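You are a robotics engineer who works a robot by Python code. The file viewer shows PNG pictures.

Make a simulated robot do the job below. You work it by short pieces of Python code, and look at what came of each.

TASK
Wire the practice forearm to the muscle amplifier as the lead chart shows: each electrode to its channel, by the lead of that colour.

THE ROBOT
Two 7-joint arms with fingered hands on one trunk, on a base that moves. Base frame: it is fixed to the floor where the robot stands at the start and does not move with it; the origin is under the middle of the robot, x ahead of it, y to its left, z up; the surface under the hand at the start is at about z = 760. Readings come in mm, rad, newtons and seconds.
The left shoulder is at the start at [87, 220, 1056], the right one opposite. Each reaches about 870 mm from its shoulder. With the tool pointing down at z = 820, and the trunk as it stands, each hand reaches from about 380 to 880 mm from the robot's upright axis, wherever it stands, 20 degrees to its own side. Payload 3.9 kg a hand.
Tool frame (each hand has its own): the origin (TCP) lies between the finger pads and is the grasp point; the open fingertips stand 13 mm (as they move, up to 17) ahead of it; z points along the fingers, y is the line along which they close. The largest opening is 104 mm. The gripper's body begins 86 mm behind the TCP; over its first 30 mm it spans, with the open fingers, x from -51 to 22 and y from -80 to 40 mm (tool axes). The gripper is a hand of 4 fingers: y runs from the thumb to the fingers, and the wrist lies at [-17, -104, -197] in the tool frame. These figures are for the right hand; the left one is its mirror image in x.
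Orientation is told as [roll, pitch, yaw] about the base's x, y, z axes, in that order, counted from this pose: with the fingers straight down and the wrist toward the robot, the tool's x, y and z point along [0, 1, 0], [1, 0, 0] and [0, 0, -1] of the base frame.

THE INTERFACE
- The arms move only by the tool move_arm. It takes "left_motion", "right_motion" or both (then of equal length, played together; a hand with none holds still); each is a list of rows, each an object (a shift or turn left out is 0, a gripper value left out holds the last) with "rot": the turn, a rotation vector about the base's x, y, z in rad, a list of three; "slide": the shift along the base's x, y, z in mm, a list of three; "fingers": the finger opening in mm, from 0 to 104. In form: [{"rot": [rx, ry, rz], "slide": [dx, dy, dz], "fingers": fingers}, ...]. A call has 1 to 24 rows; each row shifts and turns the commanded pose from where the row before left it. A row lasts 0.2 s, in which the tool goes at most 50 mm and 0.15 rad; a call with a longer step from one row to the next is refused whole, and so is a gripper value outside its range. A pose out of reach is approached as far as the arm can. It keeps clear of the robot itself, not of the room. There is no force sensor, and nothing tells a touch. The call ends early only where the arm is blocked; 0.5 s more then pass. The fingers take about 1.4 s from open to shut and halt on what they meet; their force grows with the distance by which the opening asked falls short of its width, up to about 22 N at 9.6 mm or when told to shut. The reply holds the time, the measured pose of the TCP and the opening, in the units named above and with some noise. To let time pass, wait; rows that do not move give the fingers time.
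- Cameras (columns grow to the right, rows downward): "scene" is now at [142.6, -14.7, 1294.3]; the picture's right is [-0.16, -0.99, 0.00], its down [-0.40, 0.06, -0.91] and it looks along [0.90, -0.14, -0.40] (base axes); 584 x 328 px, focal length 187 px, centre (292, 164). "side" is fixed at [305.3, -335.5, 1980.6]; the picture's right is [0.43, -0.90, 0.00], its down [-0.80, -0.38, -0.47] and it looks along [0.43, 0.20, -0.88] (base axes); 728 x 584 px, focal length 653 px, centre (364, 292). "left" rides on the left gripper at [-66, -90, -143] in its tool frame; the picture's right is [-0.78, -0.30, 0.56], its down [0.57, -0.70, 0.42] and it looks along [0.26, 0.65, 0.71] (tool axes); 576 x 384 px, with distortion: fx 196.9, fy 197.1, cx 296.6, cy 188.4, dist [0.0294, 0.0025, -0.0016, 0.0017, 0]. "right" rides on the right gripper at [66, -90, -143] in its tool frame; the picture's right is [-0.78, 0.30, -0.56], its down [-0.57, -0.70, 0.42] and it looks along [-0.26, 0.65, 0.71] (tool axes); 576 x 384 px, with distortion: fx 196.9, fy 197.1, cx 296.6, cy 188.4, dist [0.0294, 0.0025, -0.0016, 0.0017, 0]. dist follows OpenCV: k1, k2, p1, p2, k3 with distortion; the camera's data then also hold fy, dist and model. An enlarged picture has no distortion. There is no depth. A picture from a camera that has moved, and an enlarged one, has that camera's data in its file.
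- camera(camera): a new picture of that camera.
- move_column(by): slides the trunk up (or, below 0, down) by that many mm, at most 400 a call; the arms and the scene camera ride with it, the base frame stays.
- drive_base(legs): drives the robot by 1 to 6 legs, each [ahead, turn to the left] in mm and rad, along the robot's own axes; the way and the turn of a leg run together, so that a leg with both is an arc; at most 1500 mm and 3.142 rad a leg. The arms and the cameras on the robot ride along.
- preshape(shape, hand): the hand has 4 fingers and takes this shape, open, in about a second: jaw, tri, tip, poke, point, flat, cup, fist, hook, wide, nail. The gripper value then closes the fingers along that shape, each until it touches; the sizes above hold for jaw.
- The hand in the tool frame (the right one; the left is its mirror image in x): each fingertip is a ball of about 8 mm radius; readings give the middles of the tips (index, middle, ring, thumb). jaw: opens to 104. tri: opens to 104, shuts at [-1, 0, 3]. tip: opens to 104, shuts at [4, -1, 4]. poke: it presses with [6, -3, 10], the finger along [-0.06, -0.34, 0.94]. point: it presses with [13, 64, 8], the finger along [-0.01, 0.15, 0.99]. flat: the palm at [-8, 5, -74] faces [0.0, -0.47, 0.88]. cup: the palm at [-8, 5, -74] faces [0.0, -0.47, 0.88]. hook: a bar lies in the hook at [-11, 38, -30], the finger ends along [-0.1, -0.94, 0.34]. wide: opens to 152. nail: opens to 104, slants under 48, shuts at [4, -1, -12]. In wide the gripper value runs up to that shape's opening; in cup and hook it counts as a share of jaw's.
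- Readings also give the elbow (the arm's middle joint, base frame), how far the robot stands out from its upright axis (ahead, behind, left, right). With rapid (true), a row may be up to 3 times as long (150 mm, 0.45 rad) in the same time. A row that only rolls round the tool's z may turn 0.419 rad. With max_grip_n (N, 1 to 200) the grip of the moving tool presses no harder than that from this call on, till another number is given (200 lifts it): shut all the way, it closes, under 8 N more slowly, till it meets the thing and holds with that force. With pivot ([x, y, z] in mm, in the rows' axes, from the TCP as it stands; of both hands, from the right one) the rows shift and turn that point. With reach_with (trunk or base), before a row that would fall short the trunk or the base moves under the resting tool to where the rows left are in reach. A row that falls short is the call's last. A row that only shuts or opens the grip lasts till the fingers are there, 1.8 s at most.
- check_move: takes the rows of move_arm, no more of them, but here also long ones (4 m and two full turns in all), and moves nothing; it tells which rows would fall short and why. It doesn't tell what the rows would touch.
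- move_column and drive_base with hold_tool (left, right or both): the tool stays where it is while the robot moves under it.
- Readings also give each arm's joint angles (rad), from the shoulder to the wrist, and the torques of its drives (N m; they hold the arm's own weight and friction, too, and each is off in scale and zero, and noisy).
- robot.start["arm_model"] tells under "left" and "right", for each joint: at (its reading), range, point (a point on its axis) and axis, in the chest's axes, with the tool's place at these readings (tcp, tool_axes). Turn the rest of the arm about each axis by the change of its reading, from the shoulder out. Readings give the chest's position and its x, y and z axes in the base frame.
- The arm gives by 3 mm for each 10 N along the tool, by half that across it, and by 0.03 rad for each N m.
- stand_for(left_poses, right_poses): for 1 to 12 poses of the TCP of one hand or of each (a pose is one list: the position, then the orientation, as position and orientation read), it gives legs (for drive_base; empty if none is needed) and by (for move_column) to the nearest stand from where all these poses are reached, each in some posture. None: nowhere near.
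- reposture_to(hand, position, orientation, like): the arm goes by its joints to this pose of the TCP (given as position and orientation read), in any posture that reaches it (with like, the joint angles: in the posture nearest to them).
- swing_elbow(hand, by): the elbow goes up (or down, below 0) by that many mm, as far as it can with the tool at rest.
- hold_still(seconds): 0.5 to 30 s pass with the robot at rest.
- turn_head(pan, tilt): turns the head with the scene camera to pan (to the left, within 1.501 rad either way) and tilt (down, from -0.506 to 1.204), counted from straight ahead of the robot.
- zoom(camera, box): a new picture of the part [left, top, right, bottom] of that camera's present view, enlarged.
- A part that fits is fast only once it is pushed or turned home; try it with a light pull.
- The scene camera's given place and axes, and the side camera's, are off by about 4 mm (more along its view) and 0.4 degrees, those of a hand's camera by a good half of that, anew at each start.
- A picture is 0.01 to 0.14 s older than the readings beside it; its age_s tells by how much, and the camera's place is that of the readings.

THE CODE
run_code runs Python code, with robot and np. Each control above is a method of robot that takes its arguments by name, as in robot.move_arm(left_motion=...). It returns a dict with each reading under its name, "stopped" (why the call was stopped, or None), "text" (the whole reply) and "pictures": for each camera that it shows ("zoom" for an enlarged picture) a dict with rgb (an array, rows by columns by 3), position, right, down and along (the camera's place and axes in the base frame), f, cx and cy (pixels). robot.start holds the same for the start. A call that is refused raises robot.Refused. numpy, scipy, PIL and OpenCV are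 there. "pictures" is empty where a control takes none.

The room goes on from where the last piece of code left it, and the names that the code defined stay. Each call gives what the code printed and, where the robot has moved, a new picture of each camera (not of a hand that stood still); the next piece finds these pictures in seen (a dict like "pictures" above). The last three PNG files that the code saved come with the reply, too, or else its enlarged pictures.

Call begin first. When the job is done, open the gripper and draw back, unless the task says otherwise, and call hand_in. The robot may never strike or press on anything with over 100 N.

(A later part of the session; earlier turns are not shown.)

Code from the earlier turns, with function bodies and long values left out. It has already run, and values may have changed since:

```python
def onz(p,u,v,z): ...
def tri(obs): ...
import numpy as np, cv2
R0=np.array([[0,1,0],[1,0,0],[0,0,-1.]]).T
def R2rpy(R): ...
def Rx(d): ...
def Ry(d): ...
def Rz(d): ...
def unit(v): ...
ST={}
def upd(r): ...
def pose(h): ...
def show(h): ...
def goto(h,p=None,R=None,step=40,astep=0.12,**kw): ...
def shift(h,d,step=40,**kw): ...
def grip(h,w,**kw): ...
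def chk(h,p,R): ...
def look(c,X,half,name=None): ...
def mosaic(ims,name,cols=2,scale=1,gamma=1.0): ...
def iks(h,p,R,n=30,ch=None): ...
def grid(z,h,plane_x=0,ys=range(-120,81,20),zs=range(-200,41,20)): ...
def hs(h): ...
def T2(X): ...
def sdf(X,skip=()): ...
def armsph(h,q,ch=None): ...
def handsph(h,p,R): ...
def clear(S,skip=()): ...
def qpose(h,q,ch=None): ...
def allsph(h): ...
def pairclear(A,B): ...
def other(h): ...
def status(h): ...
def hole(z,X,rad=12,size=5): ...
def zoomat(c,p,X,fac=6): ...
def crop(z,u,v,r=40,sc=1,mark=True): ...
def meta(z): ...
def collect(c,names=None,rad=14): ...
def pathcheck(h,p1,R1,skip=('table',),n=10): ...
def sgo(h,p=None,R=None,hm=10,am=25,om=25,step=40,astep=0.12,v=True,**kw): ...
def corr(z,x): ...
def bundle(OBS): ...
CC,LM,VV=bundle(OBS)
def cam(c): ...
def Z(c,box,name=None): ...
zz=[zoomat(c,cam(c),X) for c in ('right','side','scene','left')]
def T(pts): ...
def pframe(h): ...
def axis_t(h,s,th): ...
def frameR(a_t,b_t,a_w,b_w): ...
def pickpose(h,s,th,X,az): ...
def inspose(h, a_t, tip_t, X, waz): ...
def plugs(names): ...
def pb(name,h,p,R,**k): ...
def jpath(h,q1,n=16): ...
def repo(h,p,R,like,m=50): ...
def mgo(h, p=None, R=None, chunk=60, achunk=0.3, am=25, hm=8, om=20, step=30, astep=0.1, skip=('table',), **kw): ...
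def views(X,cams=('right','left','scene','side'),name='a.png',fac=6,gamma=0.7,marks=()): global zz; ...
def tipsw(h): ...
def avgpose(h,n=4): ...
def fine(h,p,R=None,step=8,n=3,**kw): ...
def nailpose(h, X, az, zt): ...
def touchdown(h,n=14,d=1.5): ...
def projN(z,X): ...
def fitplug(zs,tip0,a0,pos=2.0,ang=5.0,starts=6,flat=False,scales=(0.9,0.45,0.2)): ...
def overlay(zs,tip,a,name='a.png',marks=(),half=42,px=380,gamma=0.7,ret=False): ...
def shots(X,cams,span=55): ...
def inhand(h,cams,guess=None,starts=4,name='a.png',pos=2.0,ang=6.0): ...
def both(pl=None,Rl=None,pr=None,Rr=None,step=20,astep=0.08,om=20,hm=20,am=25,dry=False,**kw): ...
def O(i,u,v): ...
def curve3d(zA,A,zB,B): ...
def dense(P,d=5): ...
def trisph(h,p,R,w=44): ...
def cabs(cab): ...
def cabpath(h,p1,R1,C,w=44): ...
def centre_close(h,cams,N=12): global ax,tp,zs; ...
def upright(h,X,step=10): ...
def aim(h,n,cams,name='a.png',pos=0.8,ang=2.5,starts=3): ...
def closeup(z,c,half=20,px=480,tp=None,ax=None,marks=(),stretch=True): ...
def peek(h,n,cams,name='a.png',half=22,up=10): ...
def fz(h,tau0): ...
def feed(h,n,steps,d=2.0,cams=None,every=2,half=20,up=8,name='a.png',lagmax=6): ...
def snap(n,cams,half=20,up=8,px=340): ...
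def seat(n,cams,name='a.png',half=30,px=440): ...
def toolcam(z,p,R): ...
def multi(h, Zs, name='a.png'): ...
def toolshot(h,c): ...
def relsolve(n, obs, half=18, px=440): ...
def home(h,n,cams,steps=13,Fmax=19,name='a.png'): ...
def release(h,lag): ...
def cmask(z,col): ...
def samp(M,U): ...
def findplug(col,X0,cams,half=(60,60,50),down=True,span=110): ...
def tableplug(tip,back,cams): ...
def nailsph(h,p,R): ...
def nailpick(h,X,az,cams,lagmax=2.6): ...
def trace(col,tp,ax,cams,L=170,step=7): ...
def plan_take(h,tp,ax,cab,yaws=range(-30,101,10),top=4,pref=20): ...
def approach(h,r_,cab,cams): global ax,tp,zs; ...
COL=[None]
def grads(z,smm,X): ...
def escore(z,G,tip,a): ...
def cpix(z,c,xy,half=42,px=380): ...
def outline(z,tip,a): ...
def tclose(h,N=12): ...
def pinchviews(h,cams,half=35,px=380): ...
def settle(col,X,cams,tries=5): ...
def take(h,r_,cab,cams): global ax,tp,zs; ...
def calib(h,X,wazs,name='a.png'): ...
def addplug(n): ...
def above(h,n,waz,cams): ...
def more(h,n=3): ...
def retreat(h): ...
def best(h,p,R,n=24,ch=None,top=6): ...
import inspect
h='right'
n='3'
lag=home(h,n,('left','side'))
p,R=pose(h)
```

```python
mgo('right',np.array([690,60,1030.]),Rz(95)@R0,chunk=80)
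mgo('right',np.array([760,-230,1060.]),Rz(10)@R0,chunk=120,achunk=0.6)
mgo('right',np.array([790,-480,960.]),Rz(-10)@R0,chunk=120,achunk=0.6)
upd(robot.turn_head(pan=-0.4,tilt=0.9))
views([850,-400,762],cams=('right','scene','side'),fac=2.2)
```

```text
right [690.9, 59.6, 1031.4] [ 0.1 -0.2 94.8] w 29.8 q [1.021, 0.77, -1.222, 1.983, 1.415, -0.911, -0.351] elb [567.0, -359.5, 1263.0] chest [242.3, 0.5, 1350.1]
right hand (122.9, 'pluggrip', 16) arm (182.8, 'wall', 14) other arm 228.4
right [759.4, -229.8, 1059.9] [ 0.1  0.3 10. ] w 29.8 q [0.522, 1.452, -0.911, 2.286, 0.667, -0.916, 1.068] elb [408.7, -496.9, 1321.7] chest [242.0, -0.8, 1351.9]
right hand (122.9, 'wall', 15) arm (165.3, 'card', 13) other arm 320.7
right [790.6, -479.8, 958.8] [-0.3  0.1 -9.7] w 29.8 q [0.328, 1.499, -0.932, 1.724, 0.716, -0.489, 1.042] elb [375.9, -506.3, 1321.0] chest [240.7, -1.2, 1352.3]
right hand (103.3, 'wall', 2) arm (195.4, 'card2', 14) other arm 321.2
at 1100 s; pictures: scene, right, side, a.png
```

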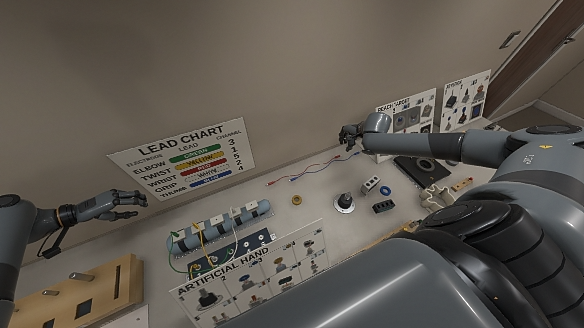

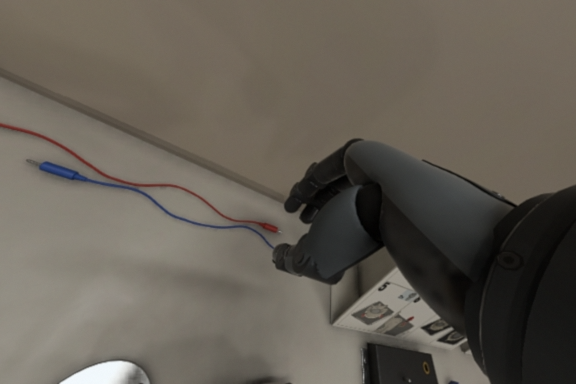

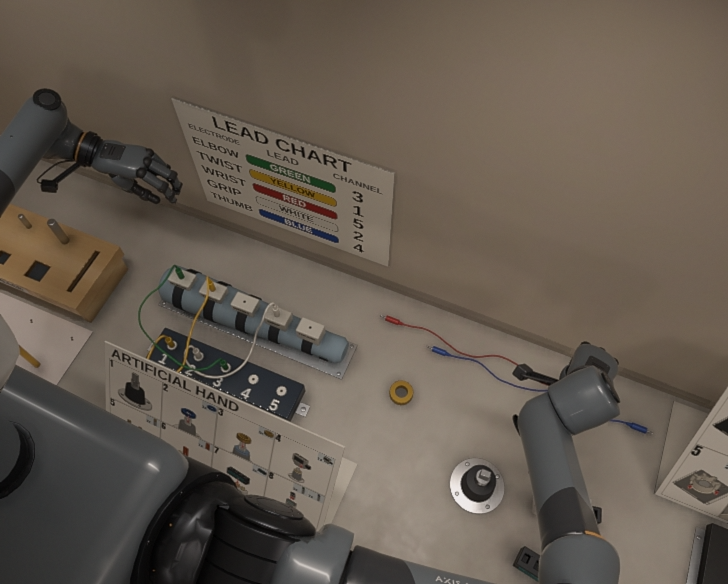

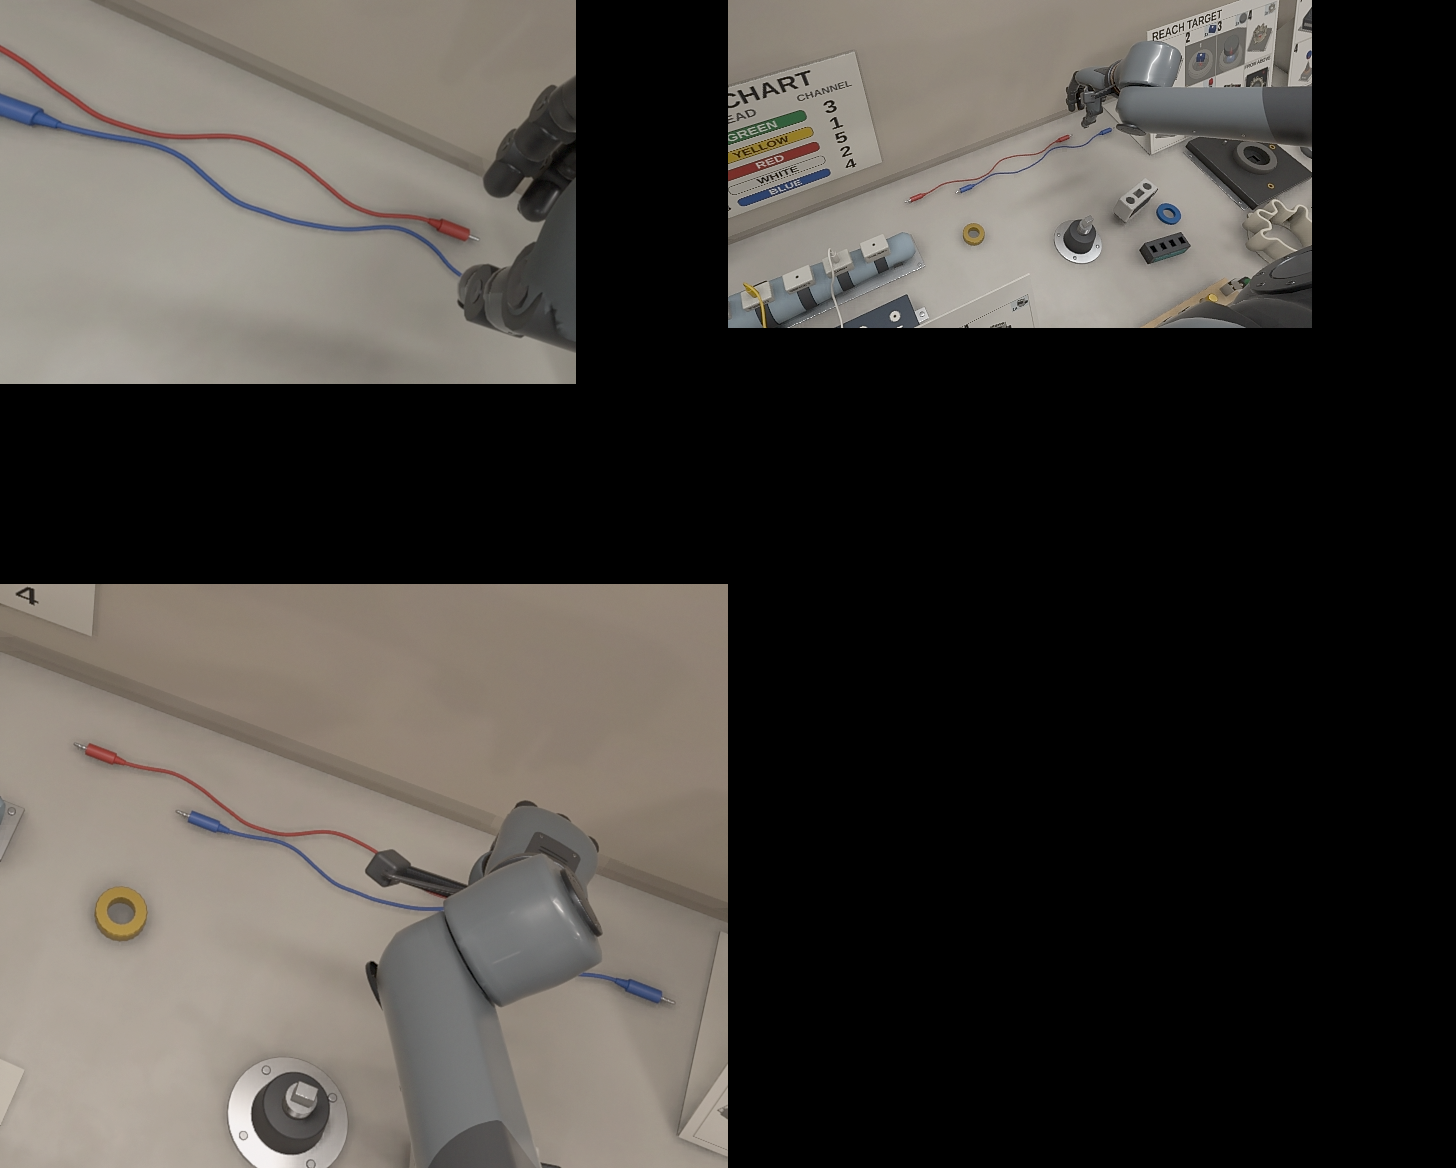

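```python
print('blue cable near red right plug',[onz(zz[0],*uv,761).round(0) for uv in [(395,229),(420,238),(445,260)]],'red',onz(zz[0],478,240,765),onz(zz[0],442,226,765))
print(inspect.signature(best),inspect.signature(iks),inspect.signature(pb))
for hh,X_,az_ in [('left',(858,-138),94),('right',(858,-138),94),('right',(874,-539),92),('right',(852,-652),92),('left',(835,-251),94)]:
    pn,Rn=nailpose(hh,X_,az_,768)
    print(hh,X_,R2rpy(Rn),clear(nailsph(hh,pn,Rn),('table',)),clear(nailsph(hh,pn,Rn),('table','wall')))
    try: print('   ',pathcheck(hh,pn,Rn))
    except Exception as e: print(e)
    pb(hh,pn,Rn) if False else None
```

```text
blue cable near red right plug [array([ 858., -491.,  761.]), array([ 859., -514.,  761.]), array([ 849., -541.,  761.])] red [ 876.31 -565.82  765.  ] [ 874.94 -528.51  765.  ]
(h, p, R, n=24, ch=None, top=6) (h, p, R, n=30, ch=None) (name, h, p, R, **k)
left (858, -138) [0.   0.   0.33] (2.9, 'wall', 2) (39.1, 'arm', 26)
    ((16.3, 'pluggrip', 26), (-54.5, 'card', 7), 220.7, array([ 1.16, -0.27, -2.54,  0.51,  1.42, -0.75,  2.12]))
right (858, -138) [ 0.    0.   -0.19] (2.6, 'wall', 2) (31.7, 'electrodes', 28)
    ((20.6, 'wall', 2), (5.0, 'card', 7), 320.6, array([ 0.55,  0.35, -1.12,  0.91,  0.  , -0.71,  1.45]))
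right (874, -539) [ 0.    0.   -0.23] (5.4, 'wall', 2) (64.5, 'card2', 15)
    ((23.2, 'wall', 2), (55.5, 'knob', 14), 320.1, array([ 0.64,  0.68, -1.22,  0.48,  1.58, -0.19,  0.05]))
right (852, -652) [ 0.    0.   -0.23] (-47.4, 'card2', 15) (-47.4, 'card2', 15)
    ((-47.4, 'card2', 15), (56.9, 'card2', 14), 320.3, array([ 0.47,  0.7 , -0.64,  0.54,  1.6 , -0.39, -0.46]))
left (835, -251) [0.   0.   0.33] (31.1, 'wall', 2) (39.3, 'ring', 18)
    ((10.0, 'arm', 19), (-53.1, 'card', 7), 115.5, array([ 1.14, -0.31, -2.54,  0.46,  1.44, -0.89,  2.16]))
at 1100 s; pictures: none, as the robot has not moved
```

```python
COL[0]='red';h='right'
mgo('left',np.array([740,300,1100.]),Rx(-22)@R0,chunk=120,achunk=0.6);grip('left',44)
upd(robot.preshape(shape='nail',hand=h));grip(h,24)
upd(robot.turn_head(pan=-0.1,tilt=0.95))
pn,Rn=nailpose(h,(858,-138),94,768)
print(best(h,pn,Rn)[:3] if True else '')
mgo(h,pn+[-25,-60,150],Rn,chunk=120)
zs,tp,ax,az=tableplug((856,-110),(859,-152),('right','side','scene'));print(tp,ax,az)
```

```text
left [740.2, 298.5, 1100.3] [-22.1  -0.1   0.2] w 33.3 q [-0.239, 1.44, -0.005, 2.258, 1.173, -0.74, 0.822] elb [305.9, 511.7, 1311.9] chest [241.3, -1.3, 1348.8]
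left hand (118.3, 'wall', 10) arm (224.1, 'card', 13) other arm 321.8
[(0.603, 0.8119221633372328, (20.6, 'card', 7), array([ 0.61,  0.41, -1.27,  0.95,  0.07, -0.72,  1.55])), (0.4249999999999998, 0.029999999999999805, (79.0, 'card', 7), array([ 0.71,  0.44, -1.05,  0.87, -2.83,  0.69, -1.98])), (0.3385, 0.5816059838813846, (-32.3, 'card', 7), array([ 0.41,  0.18, -0.71,  0.88, -0.21, -0.71,  1.16]))]
right [834.6, -201.9, 904.3] [  0.2   0.  -10.7] w 23.6 q [0.525, 0.853, -1.058, 1.686, 0.248, -1.033, 1.36] elb [466.7, -408.5, 1183.4] chest [241.2, -0.5, 1350.0]
right hand (46.5, 'wall', 2) arm (73.4, 'card', 10) other arm 321.4
table plug [ 855.01 -109.71  767.84] [-0.06  1.    0.05] az 93.4 [84, 1, 91]
[ 855.01 -109.71  767.84] [-0.06  1.    0.05] 93.35366392347734
at 1113 s; pictures: scene, right, left, side, 2697_zoom.png, 2699_zoom.png, 2701_zoom.png
```

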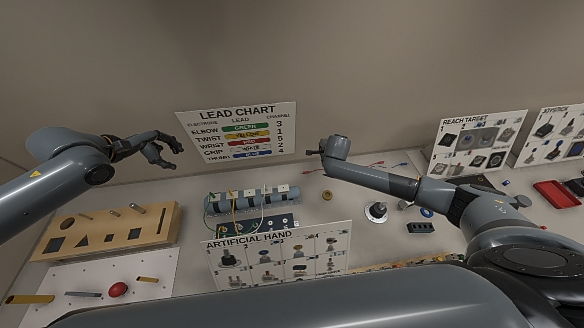

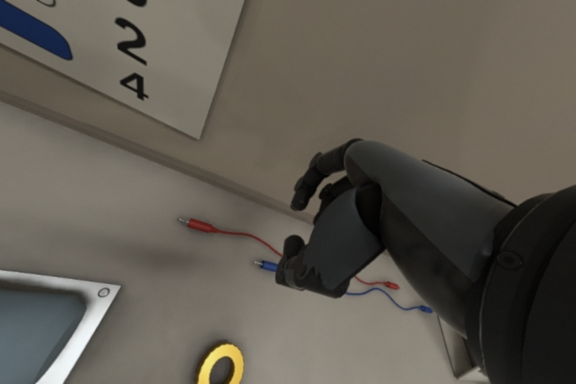

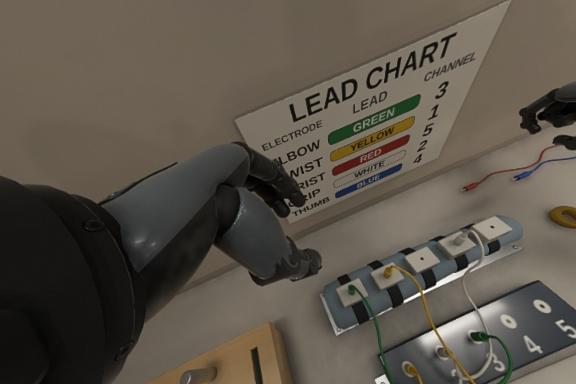

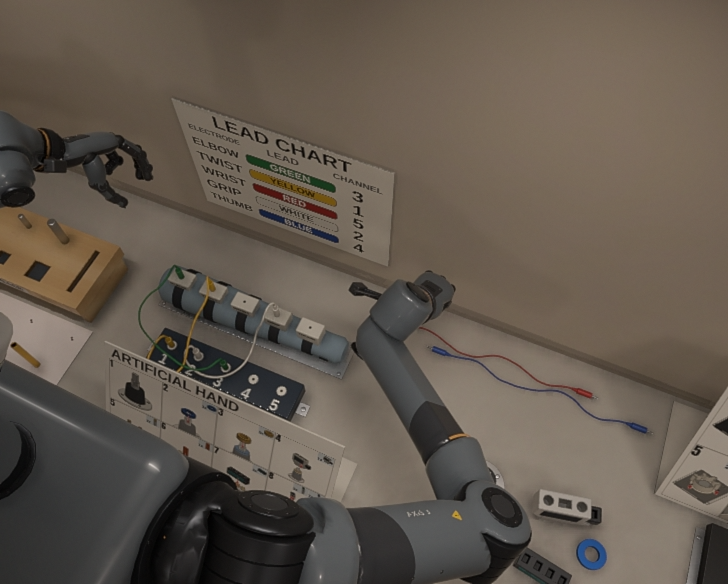

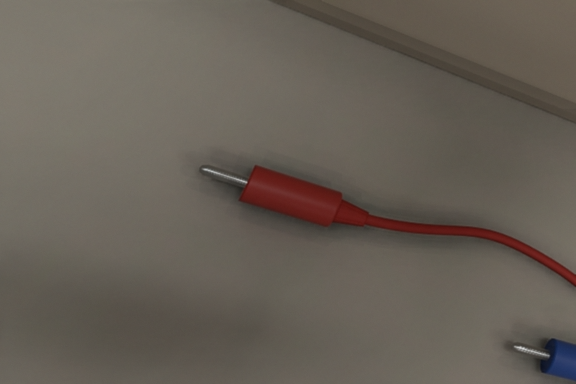

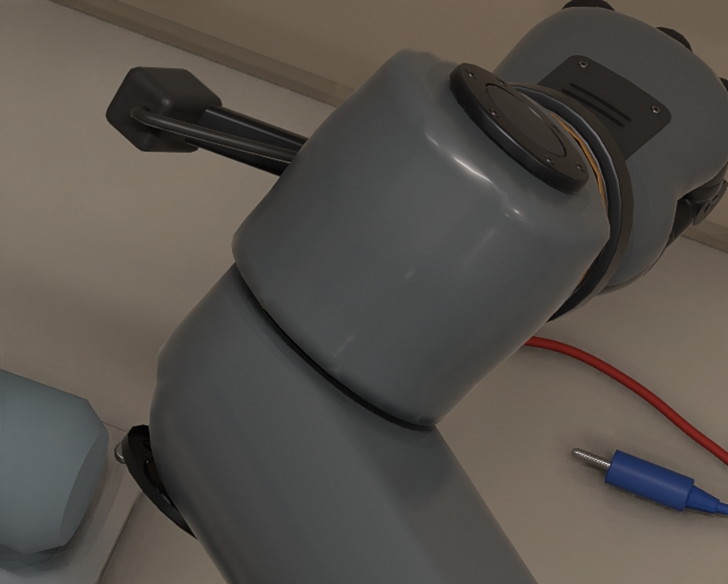

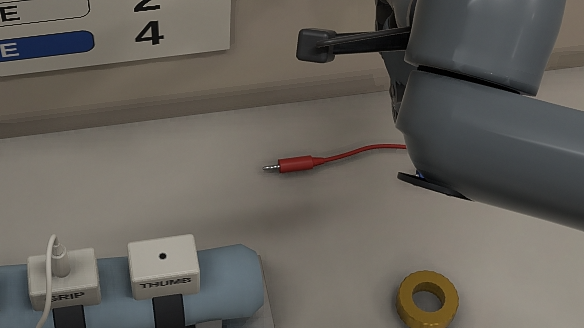

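```python
z=zs[0];tip_=onz(z,202,170,765);bk_=onz(z,338,209,765);print(tip_,bk_)
ax=unit(tip_-bk_);az=np.degrees(np.arctan2(ax[1],ax[0]));Xp=bk_+14*ax;print(Xp,az,tp-28*ax)
Xp=(Xp+tp-28*ax)/2
pn,Rn=nailpose(h,Xp+[-1,0,0],az,768)
mgo(h,pn+[-8,0,90],Rn,chunk=40,hm=4);upd(robot.swing_elbow(hand=h,by=40));show(h);status(h)
mgo(h,pn+[0,0,35],Rn,chunk=30,hm=2,step=12);print(pathcheck(h,pn,Rn))
```

```text
[ 855.5  -110.76  765.  ] [ 858.31 -152.45  765.  ]
[ 857.37 -138.49  765.  ] 93.85341123742765 [ 856.89 -137.65  767.84]
  elbow up 1155.2 -> 1199.5 (39.5, 'card', 8)
right [846.4, -141.4, 844.5] [  0.2   0.1 -11.3] w 23.6 q [0.721, 0.691, -1.367, 1.431, 0.227, -0.949, 1.606] elb [512.0, -361.4, 1184.1] chest [241.3, 0.9, 1349.7]
right hand (31.9, 'wall', 2) arm (59.2, 'card', 9) other arm 320.8
right [846.7, -141.2, 844.6] [  0.2   0.1 -11.3] w 23.6 q [0.888, 0.733, -1.606, 1.445, 0.297, -0.897, 1.784] elb [541.2, -362.2, 1219.6] chest [240.4, 0.2, 1351.9]
right hand (31.6, 'wall', 2) arm (77.5, 'card', 10) other arm 320.2
right [856.2, -143.1, 790.6] [ -0.3   0.1 -11.2] w 23.6 q [0.841, 0.586, -1.635, 1.182, 0.26, -0.777, 1.801] elb [540.8, -329.0, 1190.3] chest [240.6, 0.0, 1351.5]
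right hand (22.1, 'wall', 2) arm (65.3, 'card', 9) other arm 320.4
((22.1, 'wall', 2), (48.5, 'arm', 13), 320.4, array([ 0.8 ,  0.48, -1.65,  0.98,  0.22, -0.68,  1.84]))
at 1120 s; pictures: scene, right, side
```

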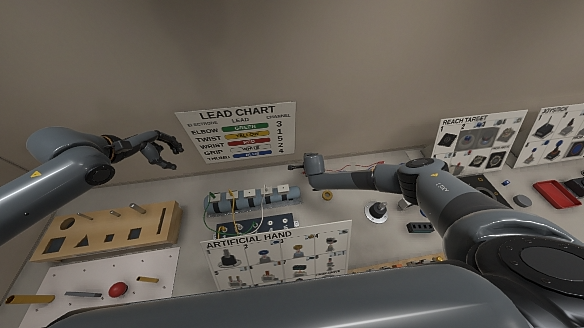

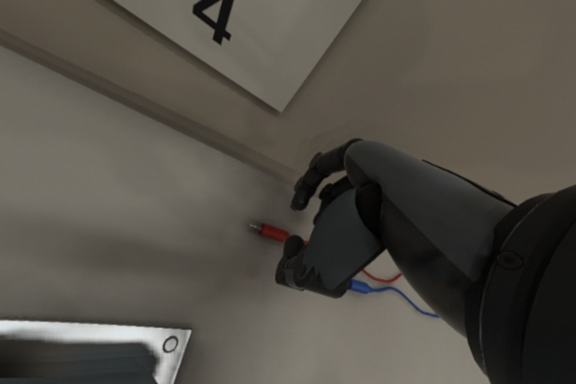

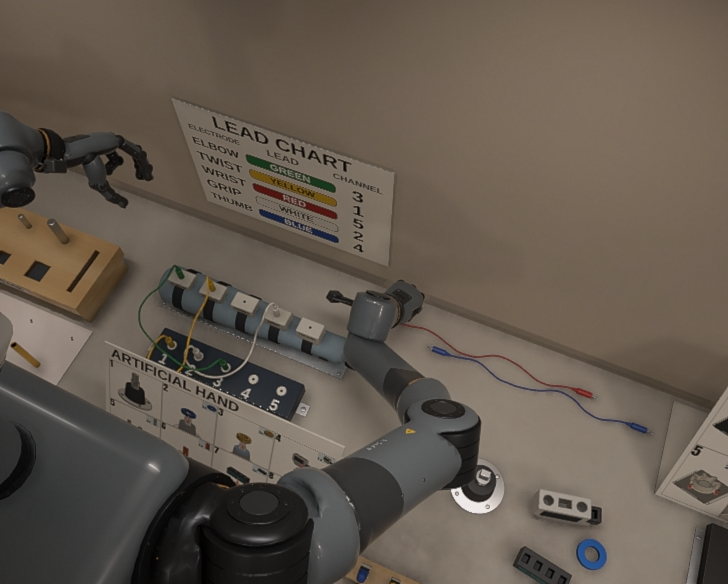

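```python
nailpick(h,Xp+[-0.5,0,0],az,('right','left'))
```

```text
right hand (22.4, 'wall', 2) arm (51.1, 'card', 8) other arm 320.6
[(np.float64(760.7), np.float64(0.4), 20.45), (np.float64(759.0), np.float64(0.2), 20.97), (np.float64(756.9), np.float64(-0.4), 20.76), (np.float64(756.1), np.float64(0.3), 20.39), (np.float64(755.7), np.float64(1.4), 19.27), (np.float64(755.4), np.float64(2.6), 17.1), (np.float64(755.4), np.float64(4.1), 15.89)]
[[ 876.22 -138.11  767.5 ]
 [ 836.03 -139.75  767.64]]
7.0 [[7.5, 8.1, -12.5], [0.8, -15.9, -14.3]]
6.5 [[7.5, 8.1, -12.5], [-0.2, -15.5, -12.9]]
at 1134 s; pictures: scene, right, side, a.png
```

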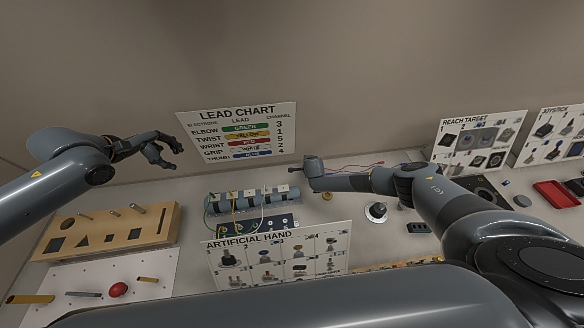

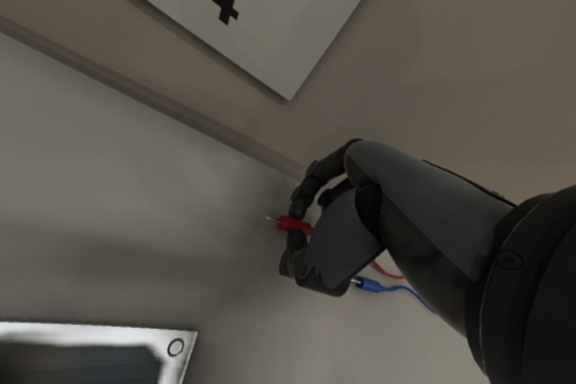

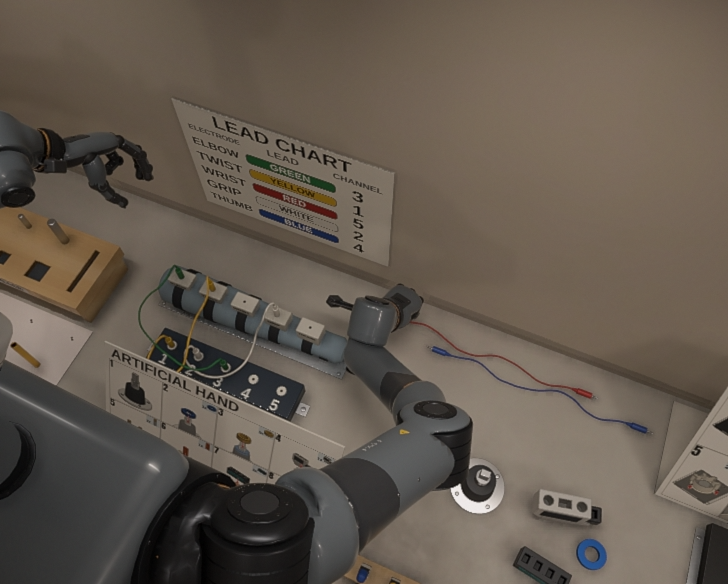

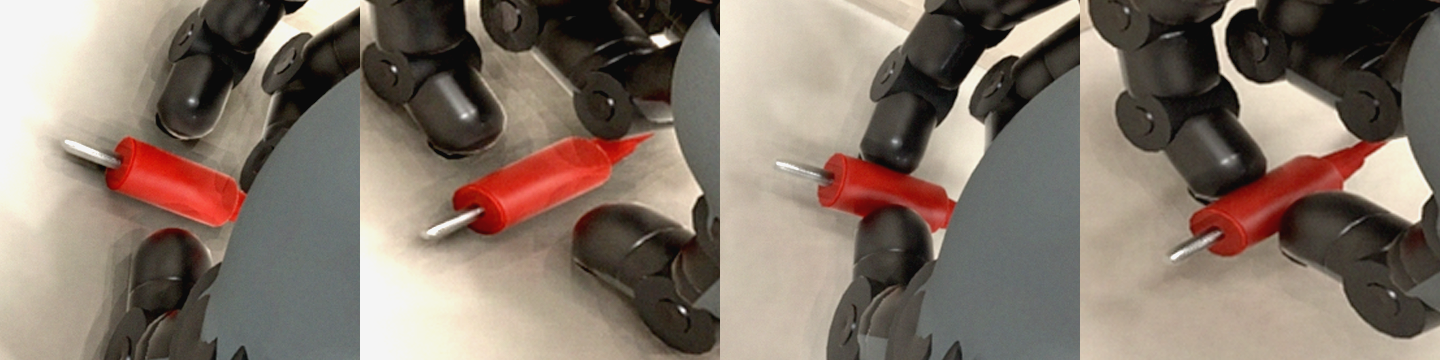

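```python
p,R=pose(h)
for P,R_ in (([855,-170,880],R),([862,-260,1020],R),([866,-400,1150],Rz(10)@R),([850,-420,1290],Rz(25)@Ry(-10)@R)):
    ok=mgo(h,np.array(P,float),R_,chunk=90,step=13,astep=0.05,hm=4);print(ok,ST[h+'_grip_width'])
    if not ok: break
views([850,-400,1000],cams=('side','scene','left'),fac=1.6)
```

```text
right [854.8, -168.1, 879.7] [  0.2  -0.3 -11.3] w 6.4 q [0.932, 0.848, -1.602, 1.552, 0.346, -0.895, 1.751] elb [540.0, -386.5, 1246.0] chest [240.5, 0.2, 1351.6]
right hand (24.9, 'wall', 2) arm (98.0, 'card', 10) other arm 320.1
True 6.4
right [860.7, -261.3, 1019.6] [  0.2   0.1 -11.3] w 6.6 q [1.066, 1.264, -1.503, 1.878, 0.642, -0.901, 1.497] elb [495.2, -458.6, 1342.1] chest [241.6, -0.9, 1353.0]
right hand (23.1, 'wall', 2) arm (147.4, 'wall', 14) other arm 319.5
True 6.6
right [867.0, -400.8, 1151.3] [ 0.  -0.1 -1.3] w 5.5 q [1.243, 1.634, -1.424, 1.852, 1.288, -0.74, 0.728] elb [425.2, -488.1, 1411.7] chest [242.0, 0.4, 1345.9]
right hand (24.3, 'wall', 2) arm (140.1, 'wall', 14) other arm 318.7
True 5.5
right [851.2, -419.8, 1288.6] [  2.2 -10.4  13.8] w 5.4 q [1.337, 1.834, -1.23, 1.826, 1.85, -0.759, 0.086] elb [372.9, -491.9, 1445.5] chest [241.9, 0.4, 1345.9]
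right hand (49.0, 'wall', 13) arm (175.0, 'wall', 14) other arm 318.2
True 5.4
at 1154 s; pictures: scene, right, side, a.png
```

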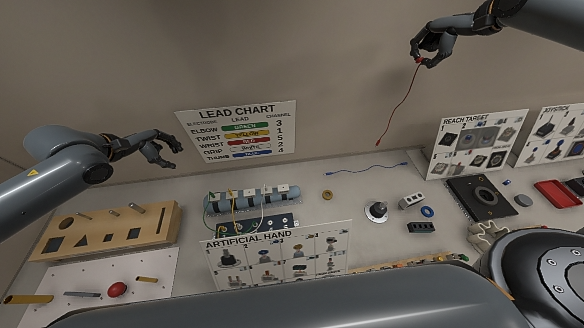

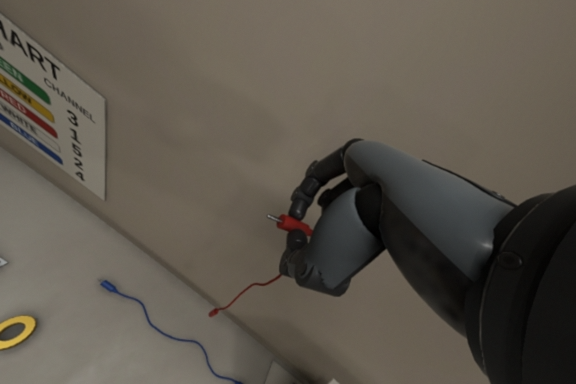

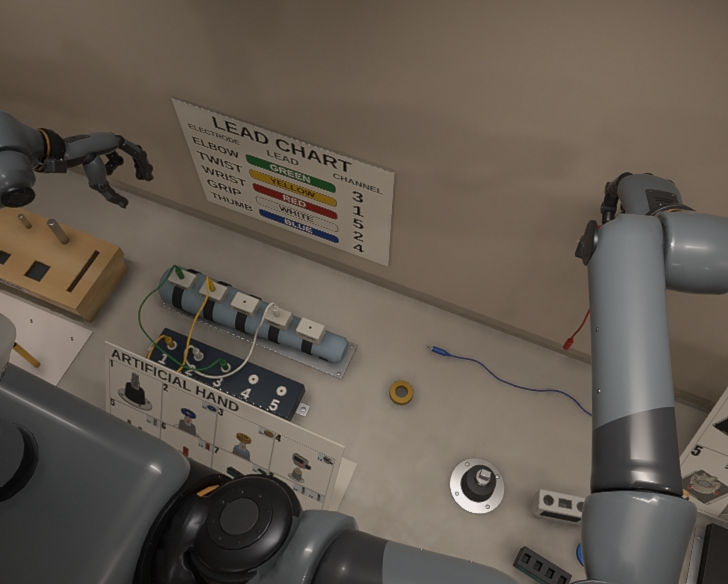

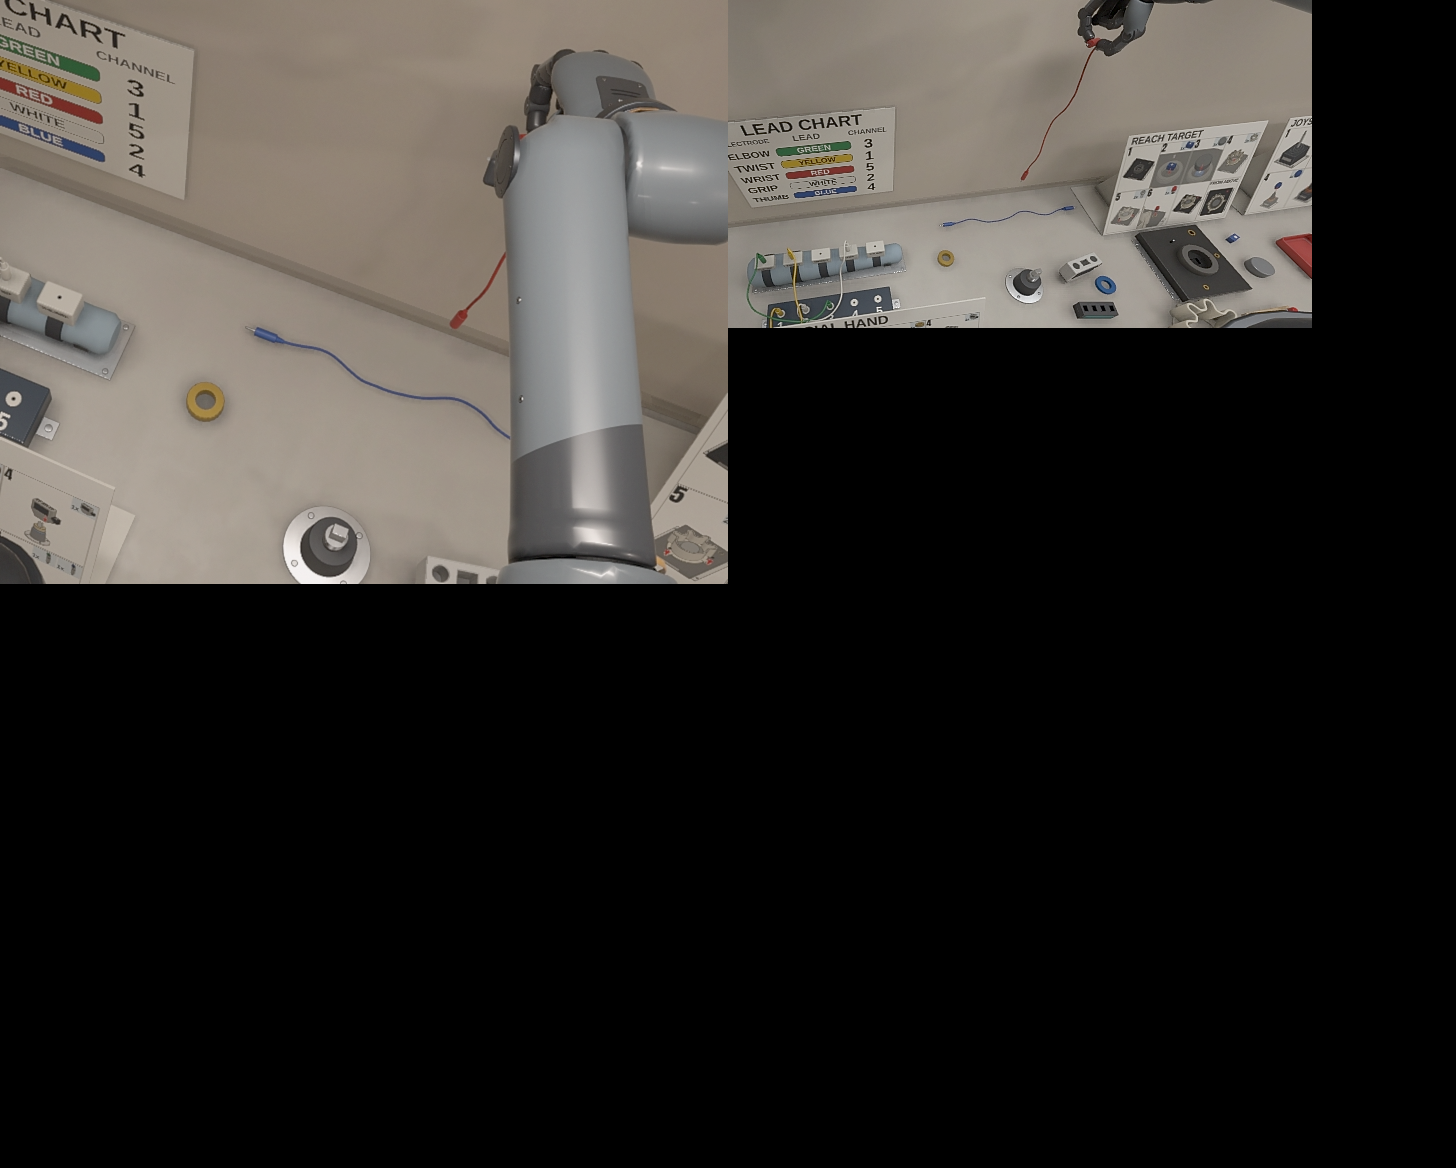

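```python
Rt=Rz(35)@Ry(-8)@R0
ok=mgo(h,np.array([800,-250,1420.]),Rt,chunk=110,step=12,astep=0.05,hm=4) and mgo(h,np.array([735,75,1450.]),Rt,chunk=170,step=12,hm=4);print(ok,ST[h+'_grip_width'])
mgo('left',np.array([740,240,1095.]),Rx(-22)@R0,chunk=120)
upd(robot.turn_head(pan=0,tilt=0.7));upd(robot.hold_still(seconds=25));print(ST[h+'_grip_width'])
views([750,50,1075],cams=('right','left','scene','side'),fac=4)
```

```text
right [801.1, -248.3, 1422.7] [-0.1 -8.  34.8] w 5.4 q [1.616, 1.691, -1.045, 1.936, 1.974, -1.129, 0.119] elb [408.1, -476.8, 1472.1] chest [242.4, -0.2, 1348.1]
right hand (81.0, 'wall', 13) arm (199.0, 'wall', 14) other arm 316.8
right [734.3, 74.0, 1449.5] [-0.2 -8.  35.2] w 5.4 q [1.993, 1.0, -1.161, 1.988, 1.592, -1.227, 0.963] elb [543.3, -340.2, 1528.3] chest [241.9, 0.6, 1348.6]
right hand (132.7, 'wall', 15) arm (256.8, 'wall', 14) other arm 260.7
True 5.4
left [740.9, 239.1, 1095.9] [-21.9   0.2   0.1] w 43.6 q [-0.049, 1.358, -0.223, 2.334, 0.946, -0.838, 1.021] elb [332.2, 505.2, 1277.5] chest [242.3, 0.2, 1348.6]
left hand (119.9, 'wall', 10) arm (196.5, 'card', 13) other arm 224.5
5.1
at 1199 s; pictures: scene, right, left, side, a.png
```

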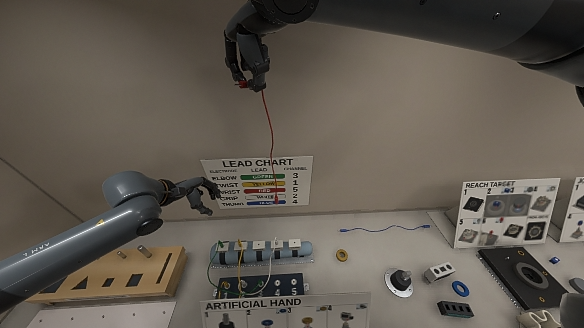

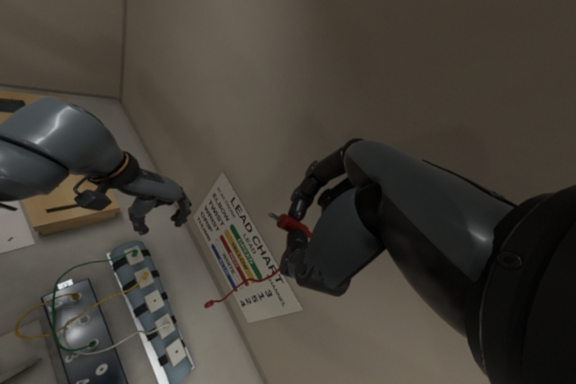

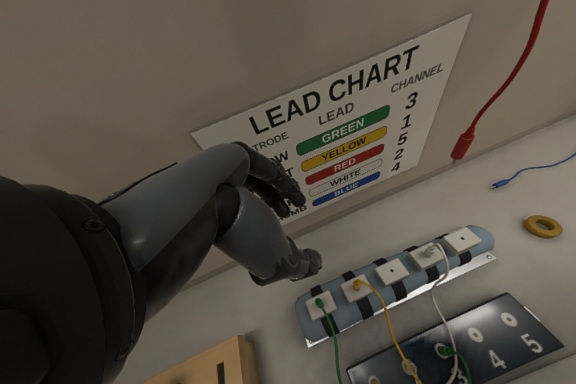

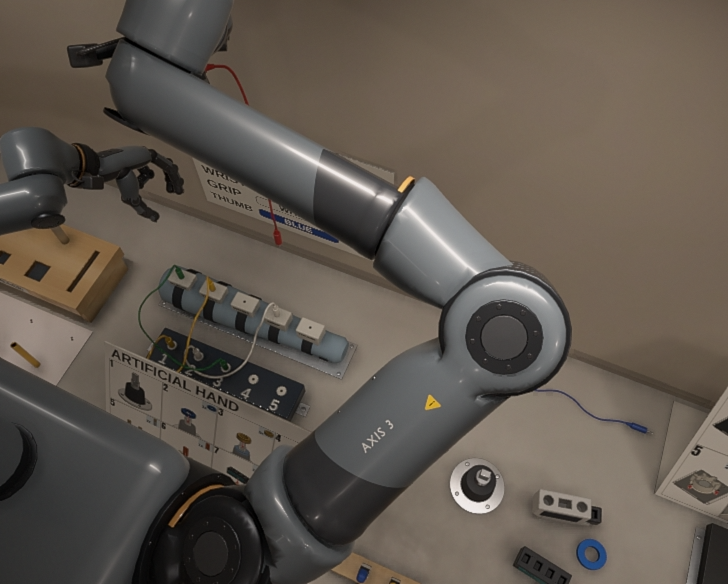

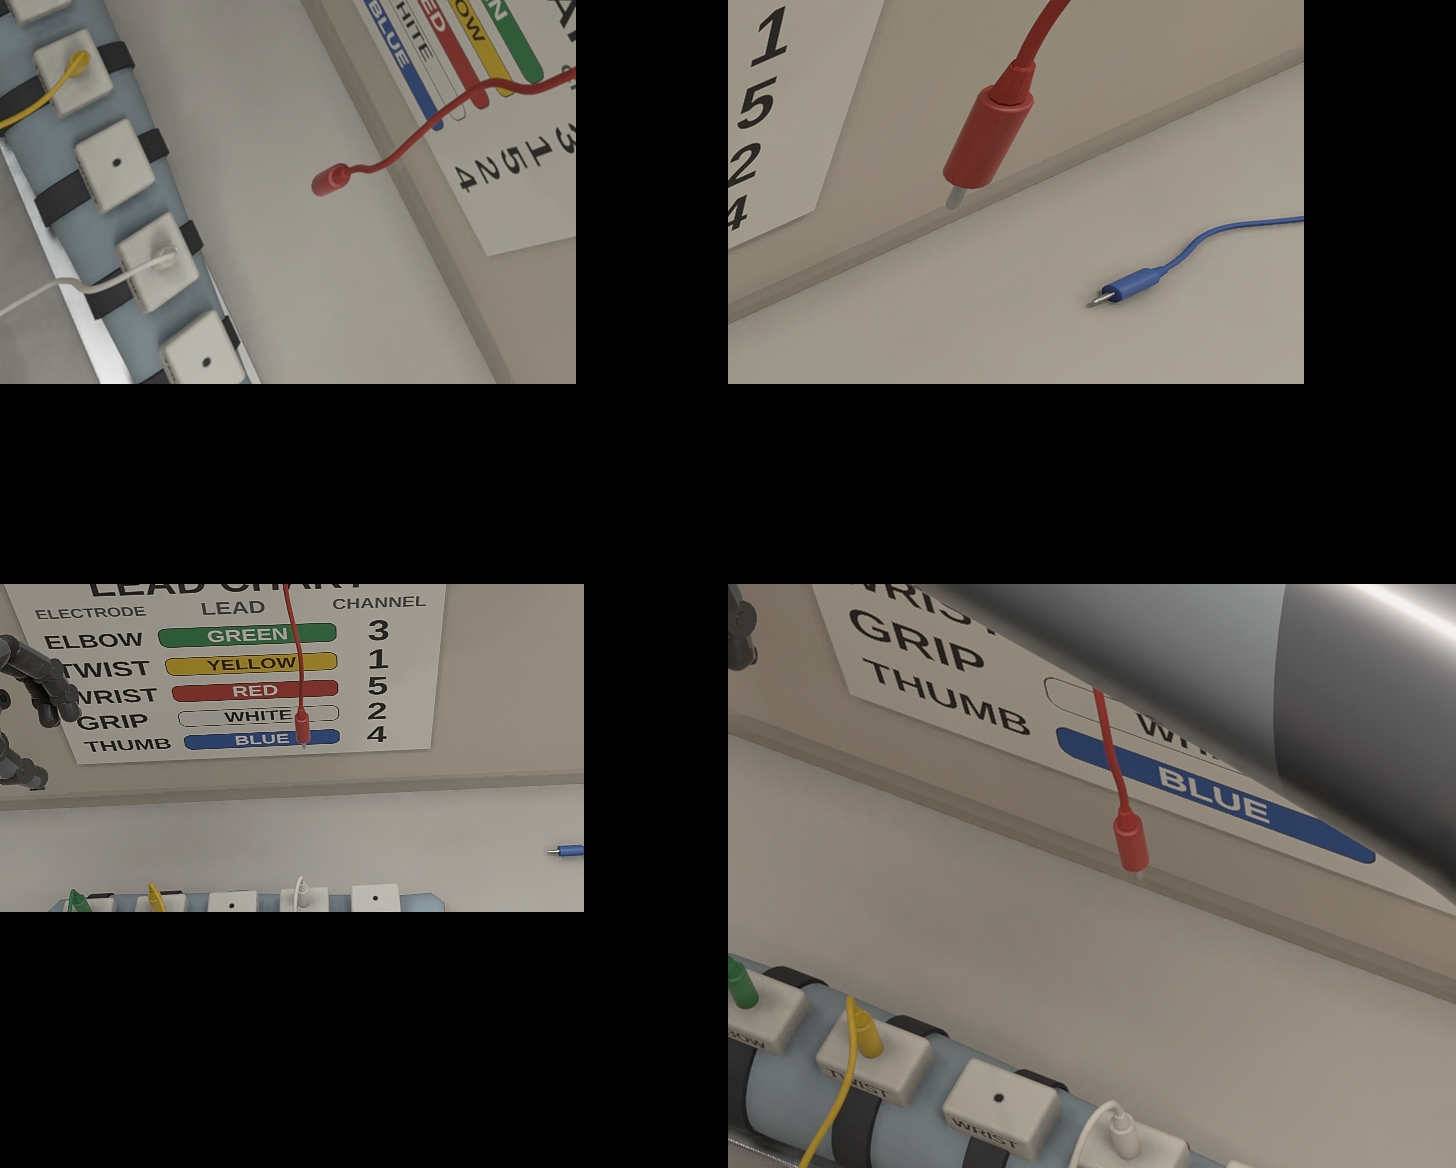

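```python
X,e=tri([O(1,987,138),O(3,1131,843),O(2,303,730)]);print(X,e)
settle('red',X,('side',))
cams=('left','scene','side');zs,tp,ax=findplug('red',X,cams,half=(25,25,25));cab=trace('red',tp,ax,cams);PT=plan_take('left',tp,ax,cab,pref=40);print(ST['right_grip_width'])
```

```text
[ 769.79   42.68 1075.12] [0.34, 1.09, 1.37]
swing [0.01 0.01]
found red [ 770.26   42.89 1048.06] [-0. -0. -1.] 50.2 [81, 87, 61]
score 5.5 cable 9.5 yaw 40 tx -15 ty -12 env 84 other 172 [-15.19 -11.53 -39.96] [ 0.66  0.71 -0.26] True
score 5.4 cable 7.8 yaw 70 tx -15 ty -5 env 66 other 159 [-15.2   -4.86 -69.98] [ 0.91  0.31 -0.26] True
score 5.3 cable 9.9 yaw 30 tx -15 ty -12 env 91 other 171 [-15.18 -11.49 -29.96] [ 0.53  0.81 -0.26] True
score 5.3 cable 9.0 yaw 50 tx -15 ty -12 env 79 other 173 [-15.2  -11.56 -49.96] [ 0.77  0.58 -0.26] True
5.1
at 1201 s; pictures: scene, side, b.png
```

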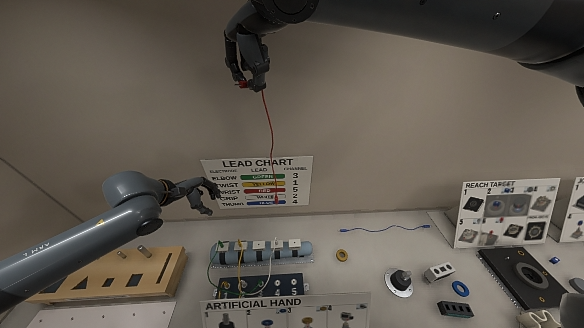

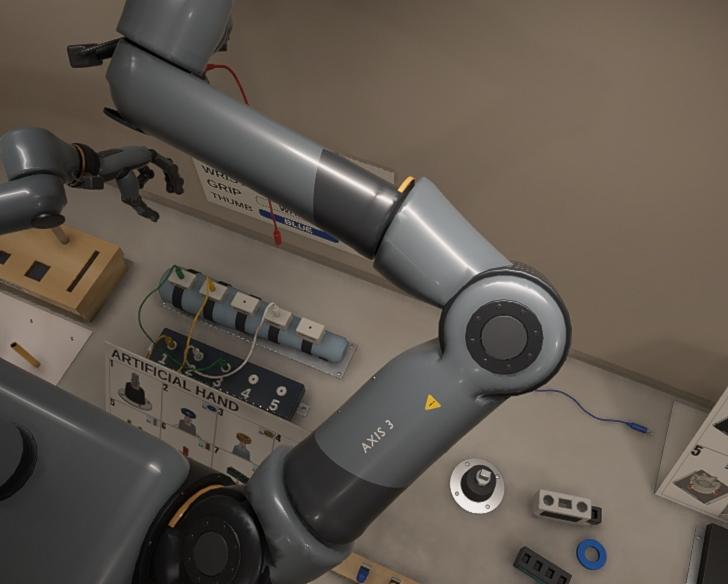

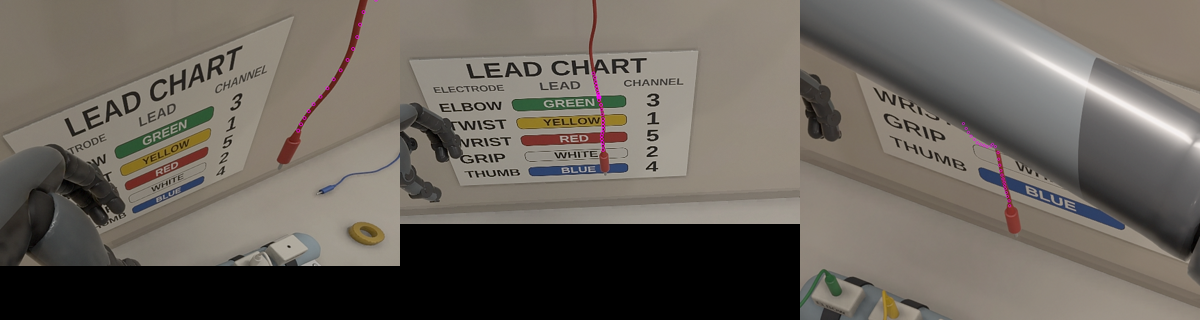

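```python
print(take('left',PT[0],cab,cams),ST['right_grip_width'])
```

```text
cable clearance on the way 65.9
left [817.4, 95.2, 1062.9] [-15.1 -11.7 -39.9] w 43.6 q [0.546, 0.988, -0.705, 1.958, 1.223, -0.764, 0.182] elb [462.3, 440.4, 1219.8] chest [243.4, -0.1, 1348.9]
left hand (33.2, 'wall', 15) arm (127.8, 'wall', 14) other arm 190.7
[ 769.02   42.38 1048.49] [ 0. -0. -1.] [85, 71, 29]
[ 769.64   42.59 1048.47] [-0.01  0.   -1.  ] [84, 85, 55] pinch point off [-0.68  0.68 -0.42] [ 0.25 -0.21  0.95]
left [767.9, 44.5, 1081.1] [-15.1 -11.6 -39.9] w 43.6 q [0.503, 0.953, -0.733, 2.149, 0.977, -0.827, 0.435] elb [456.8, 433.6, 1204.1] chest [241.4, -0.7, 1347.5]
left 4.1 [[-7.3, 4.0, 2.3], [11.1, 9.2, 3.1], [0.0, -10.6, 1.6]]
True 4.9
at 1213 s; pictures: scene, left, side, a.png
```

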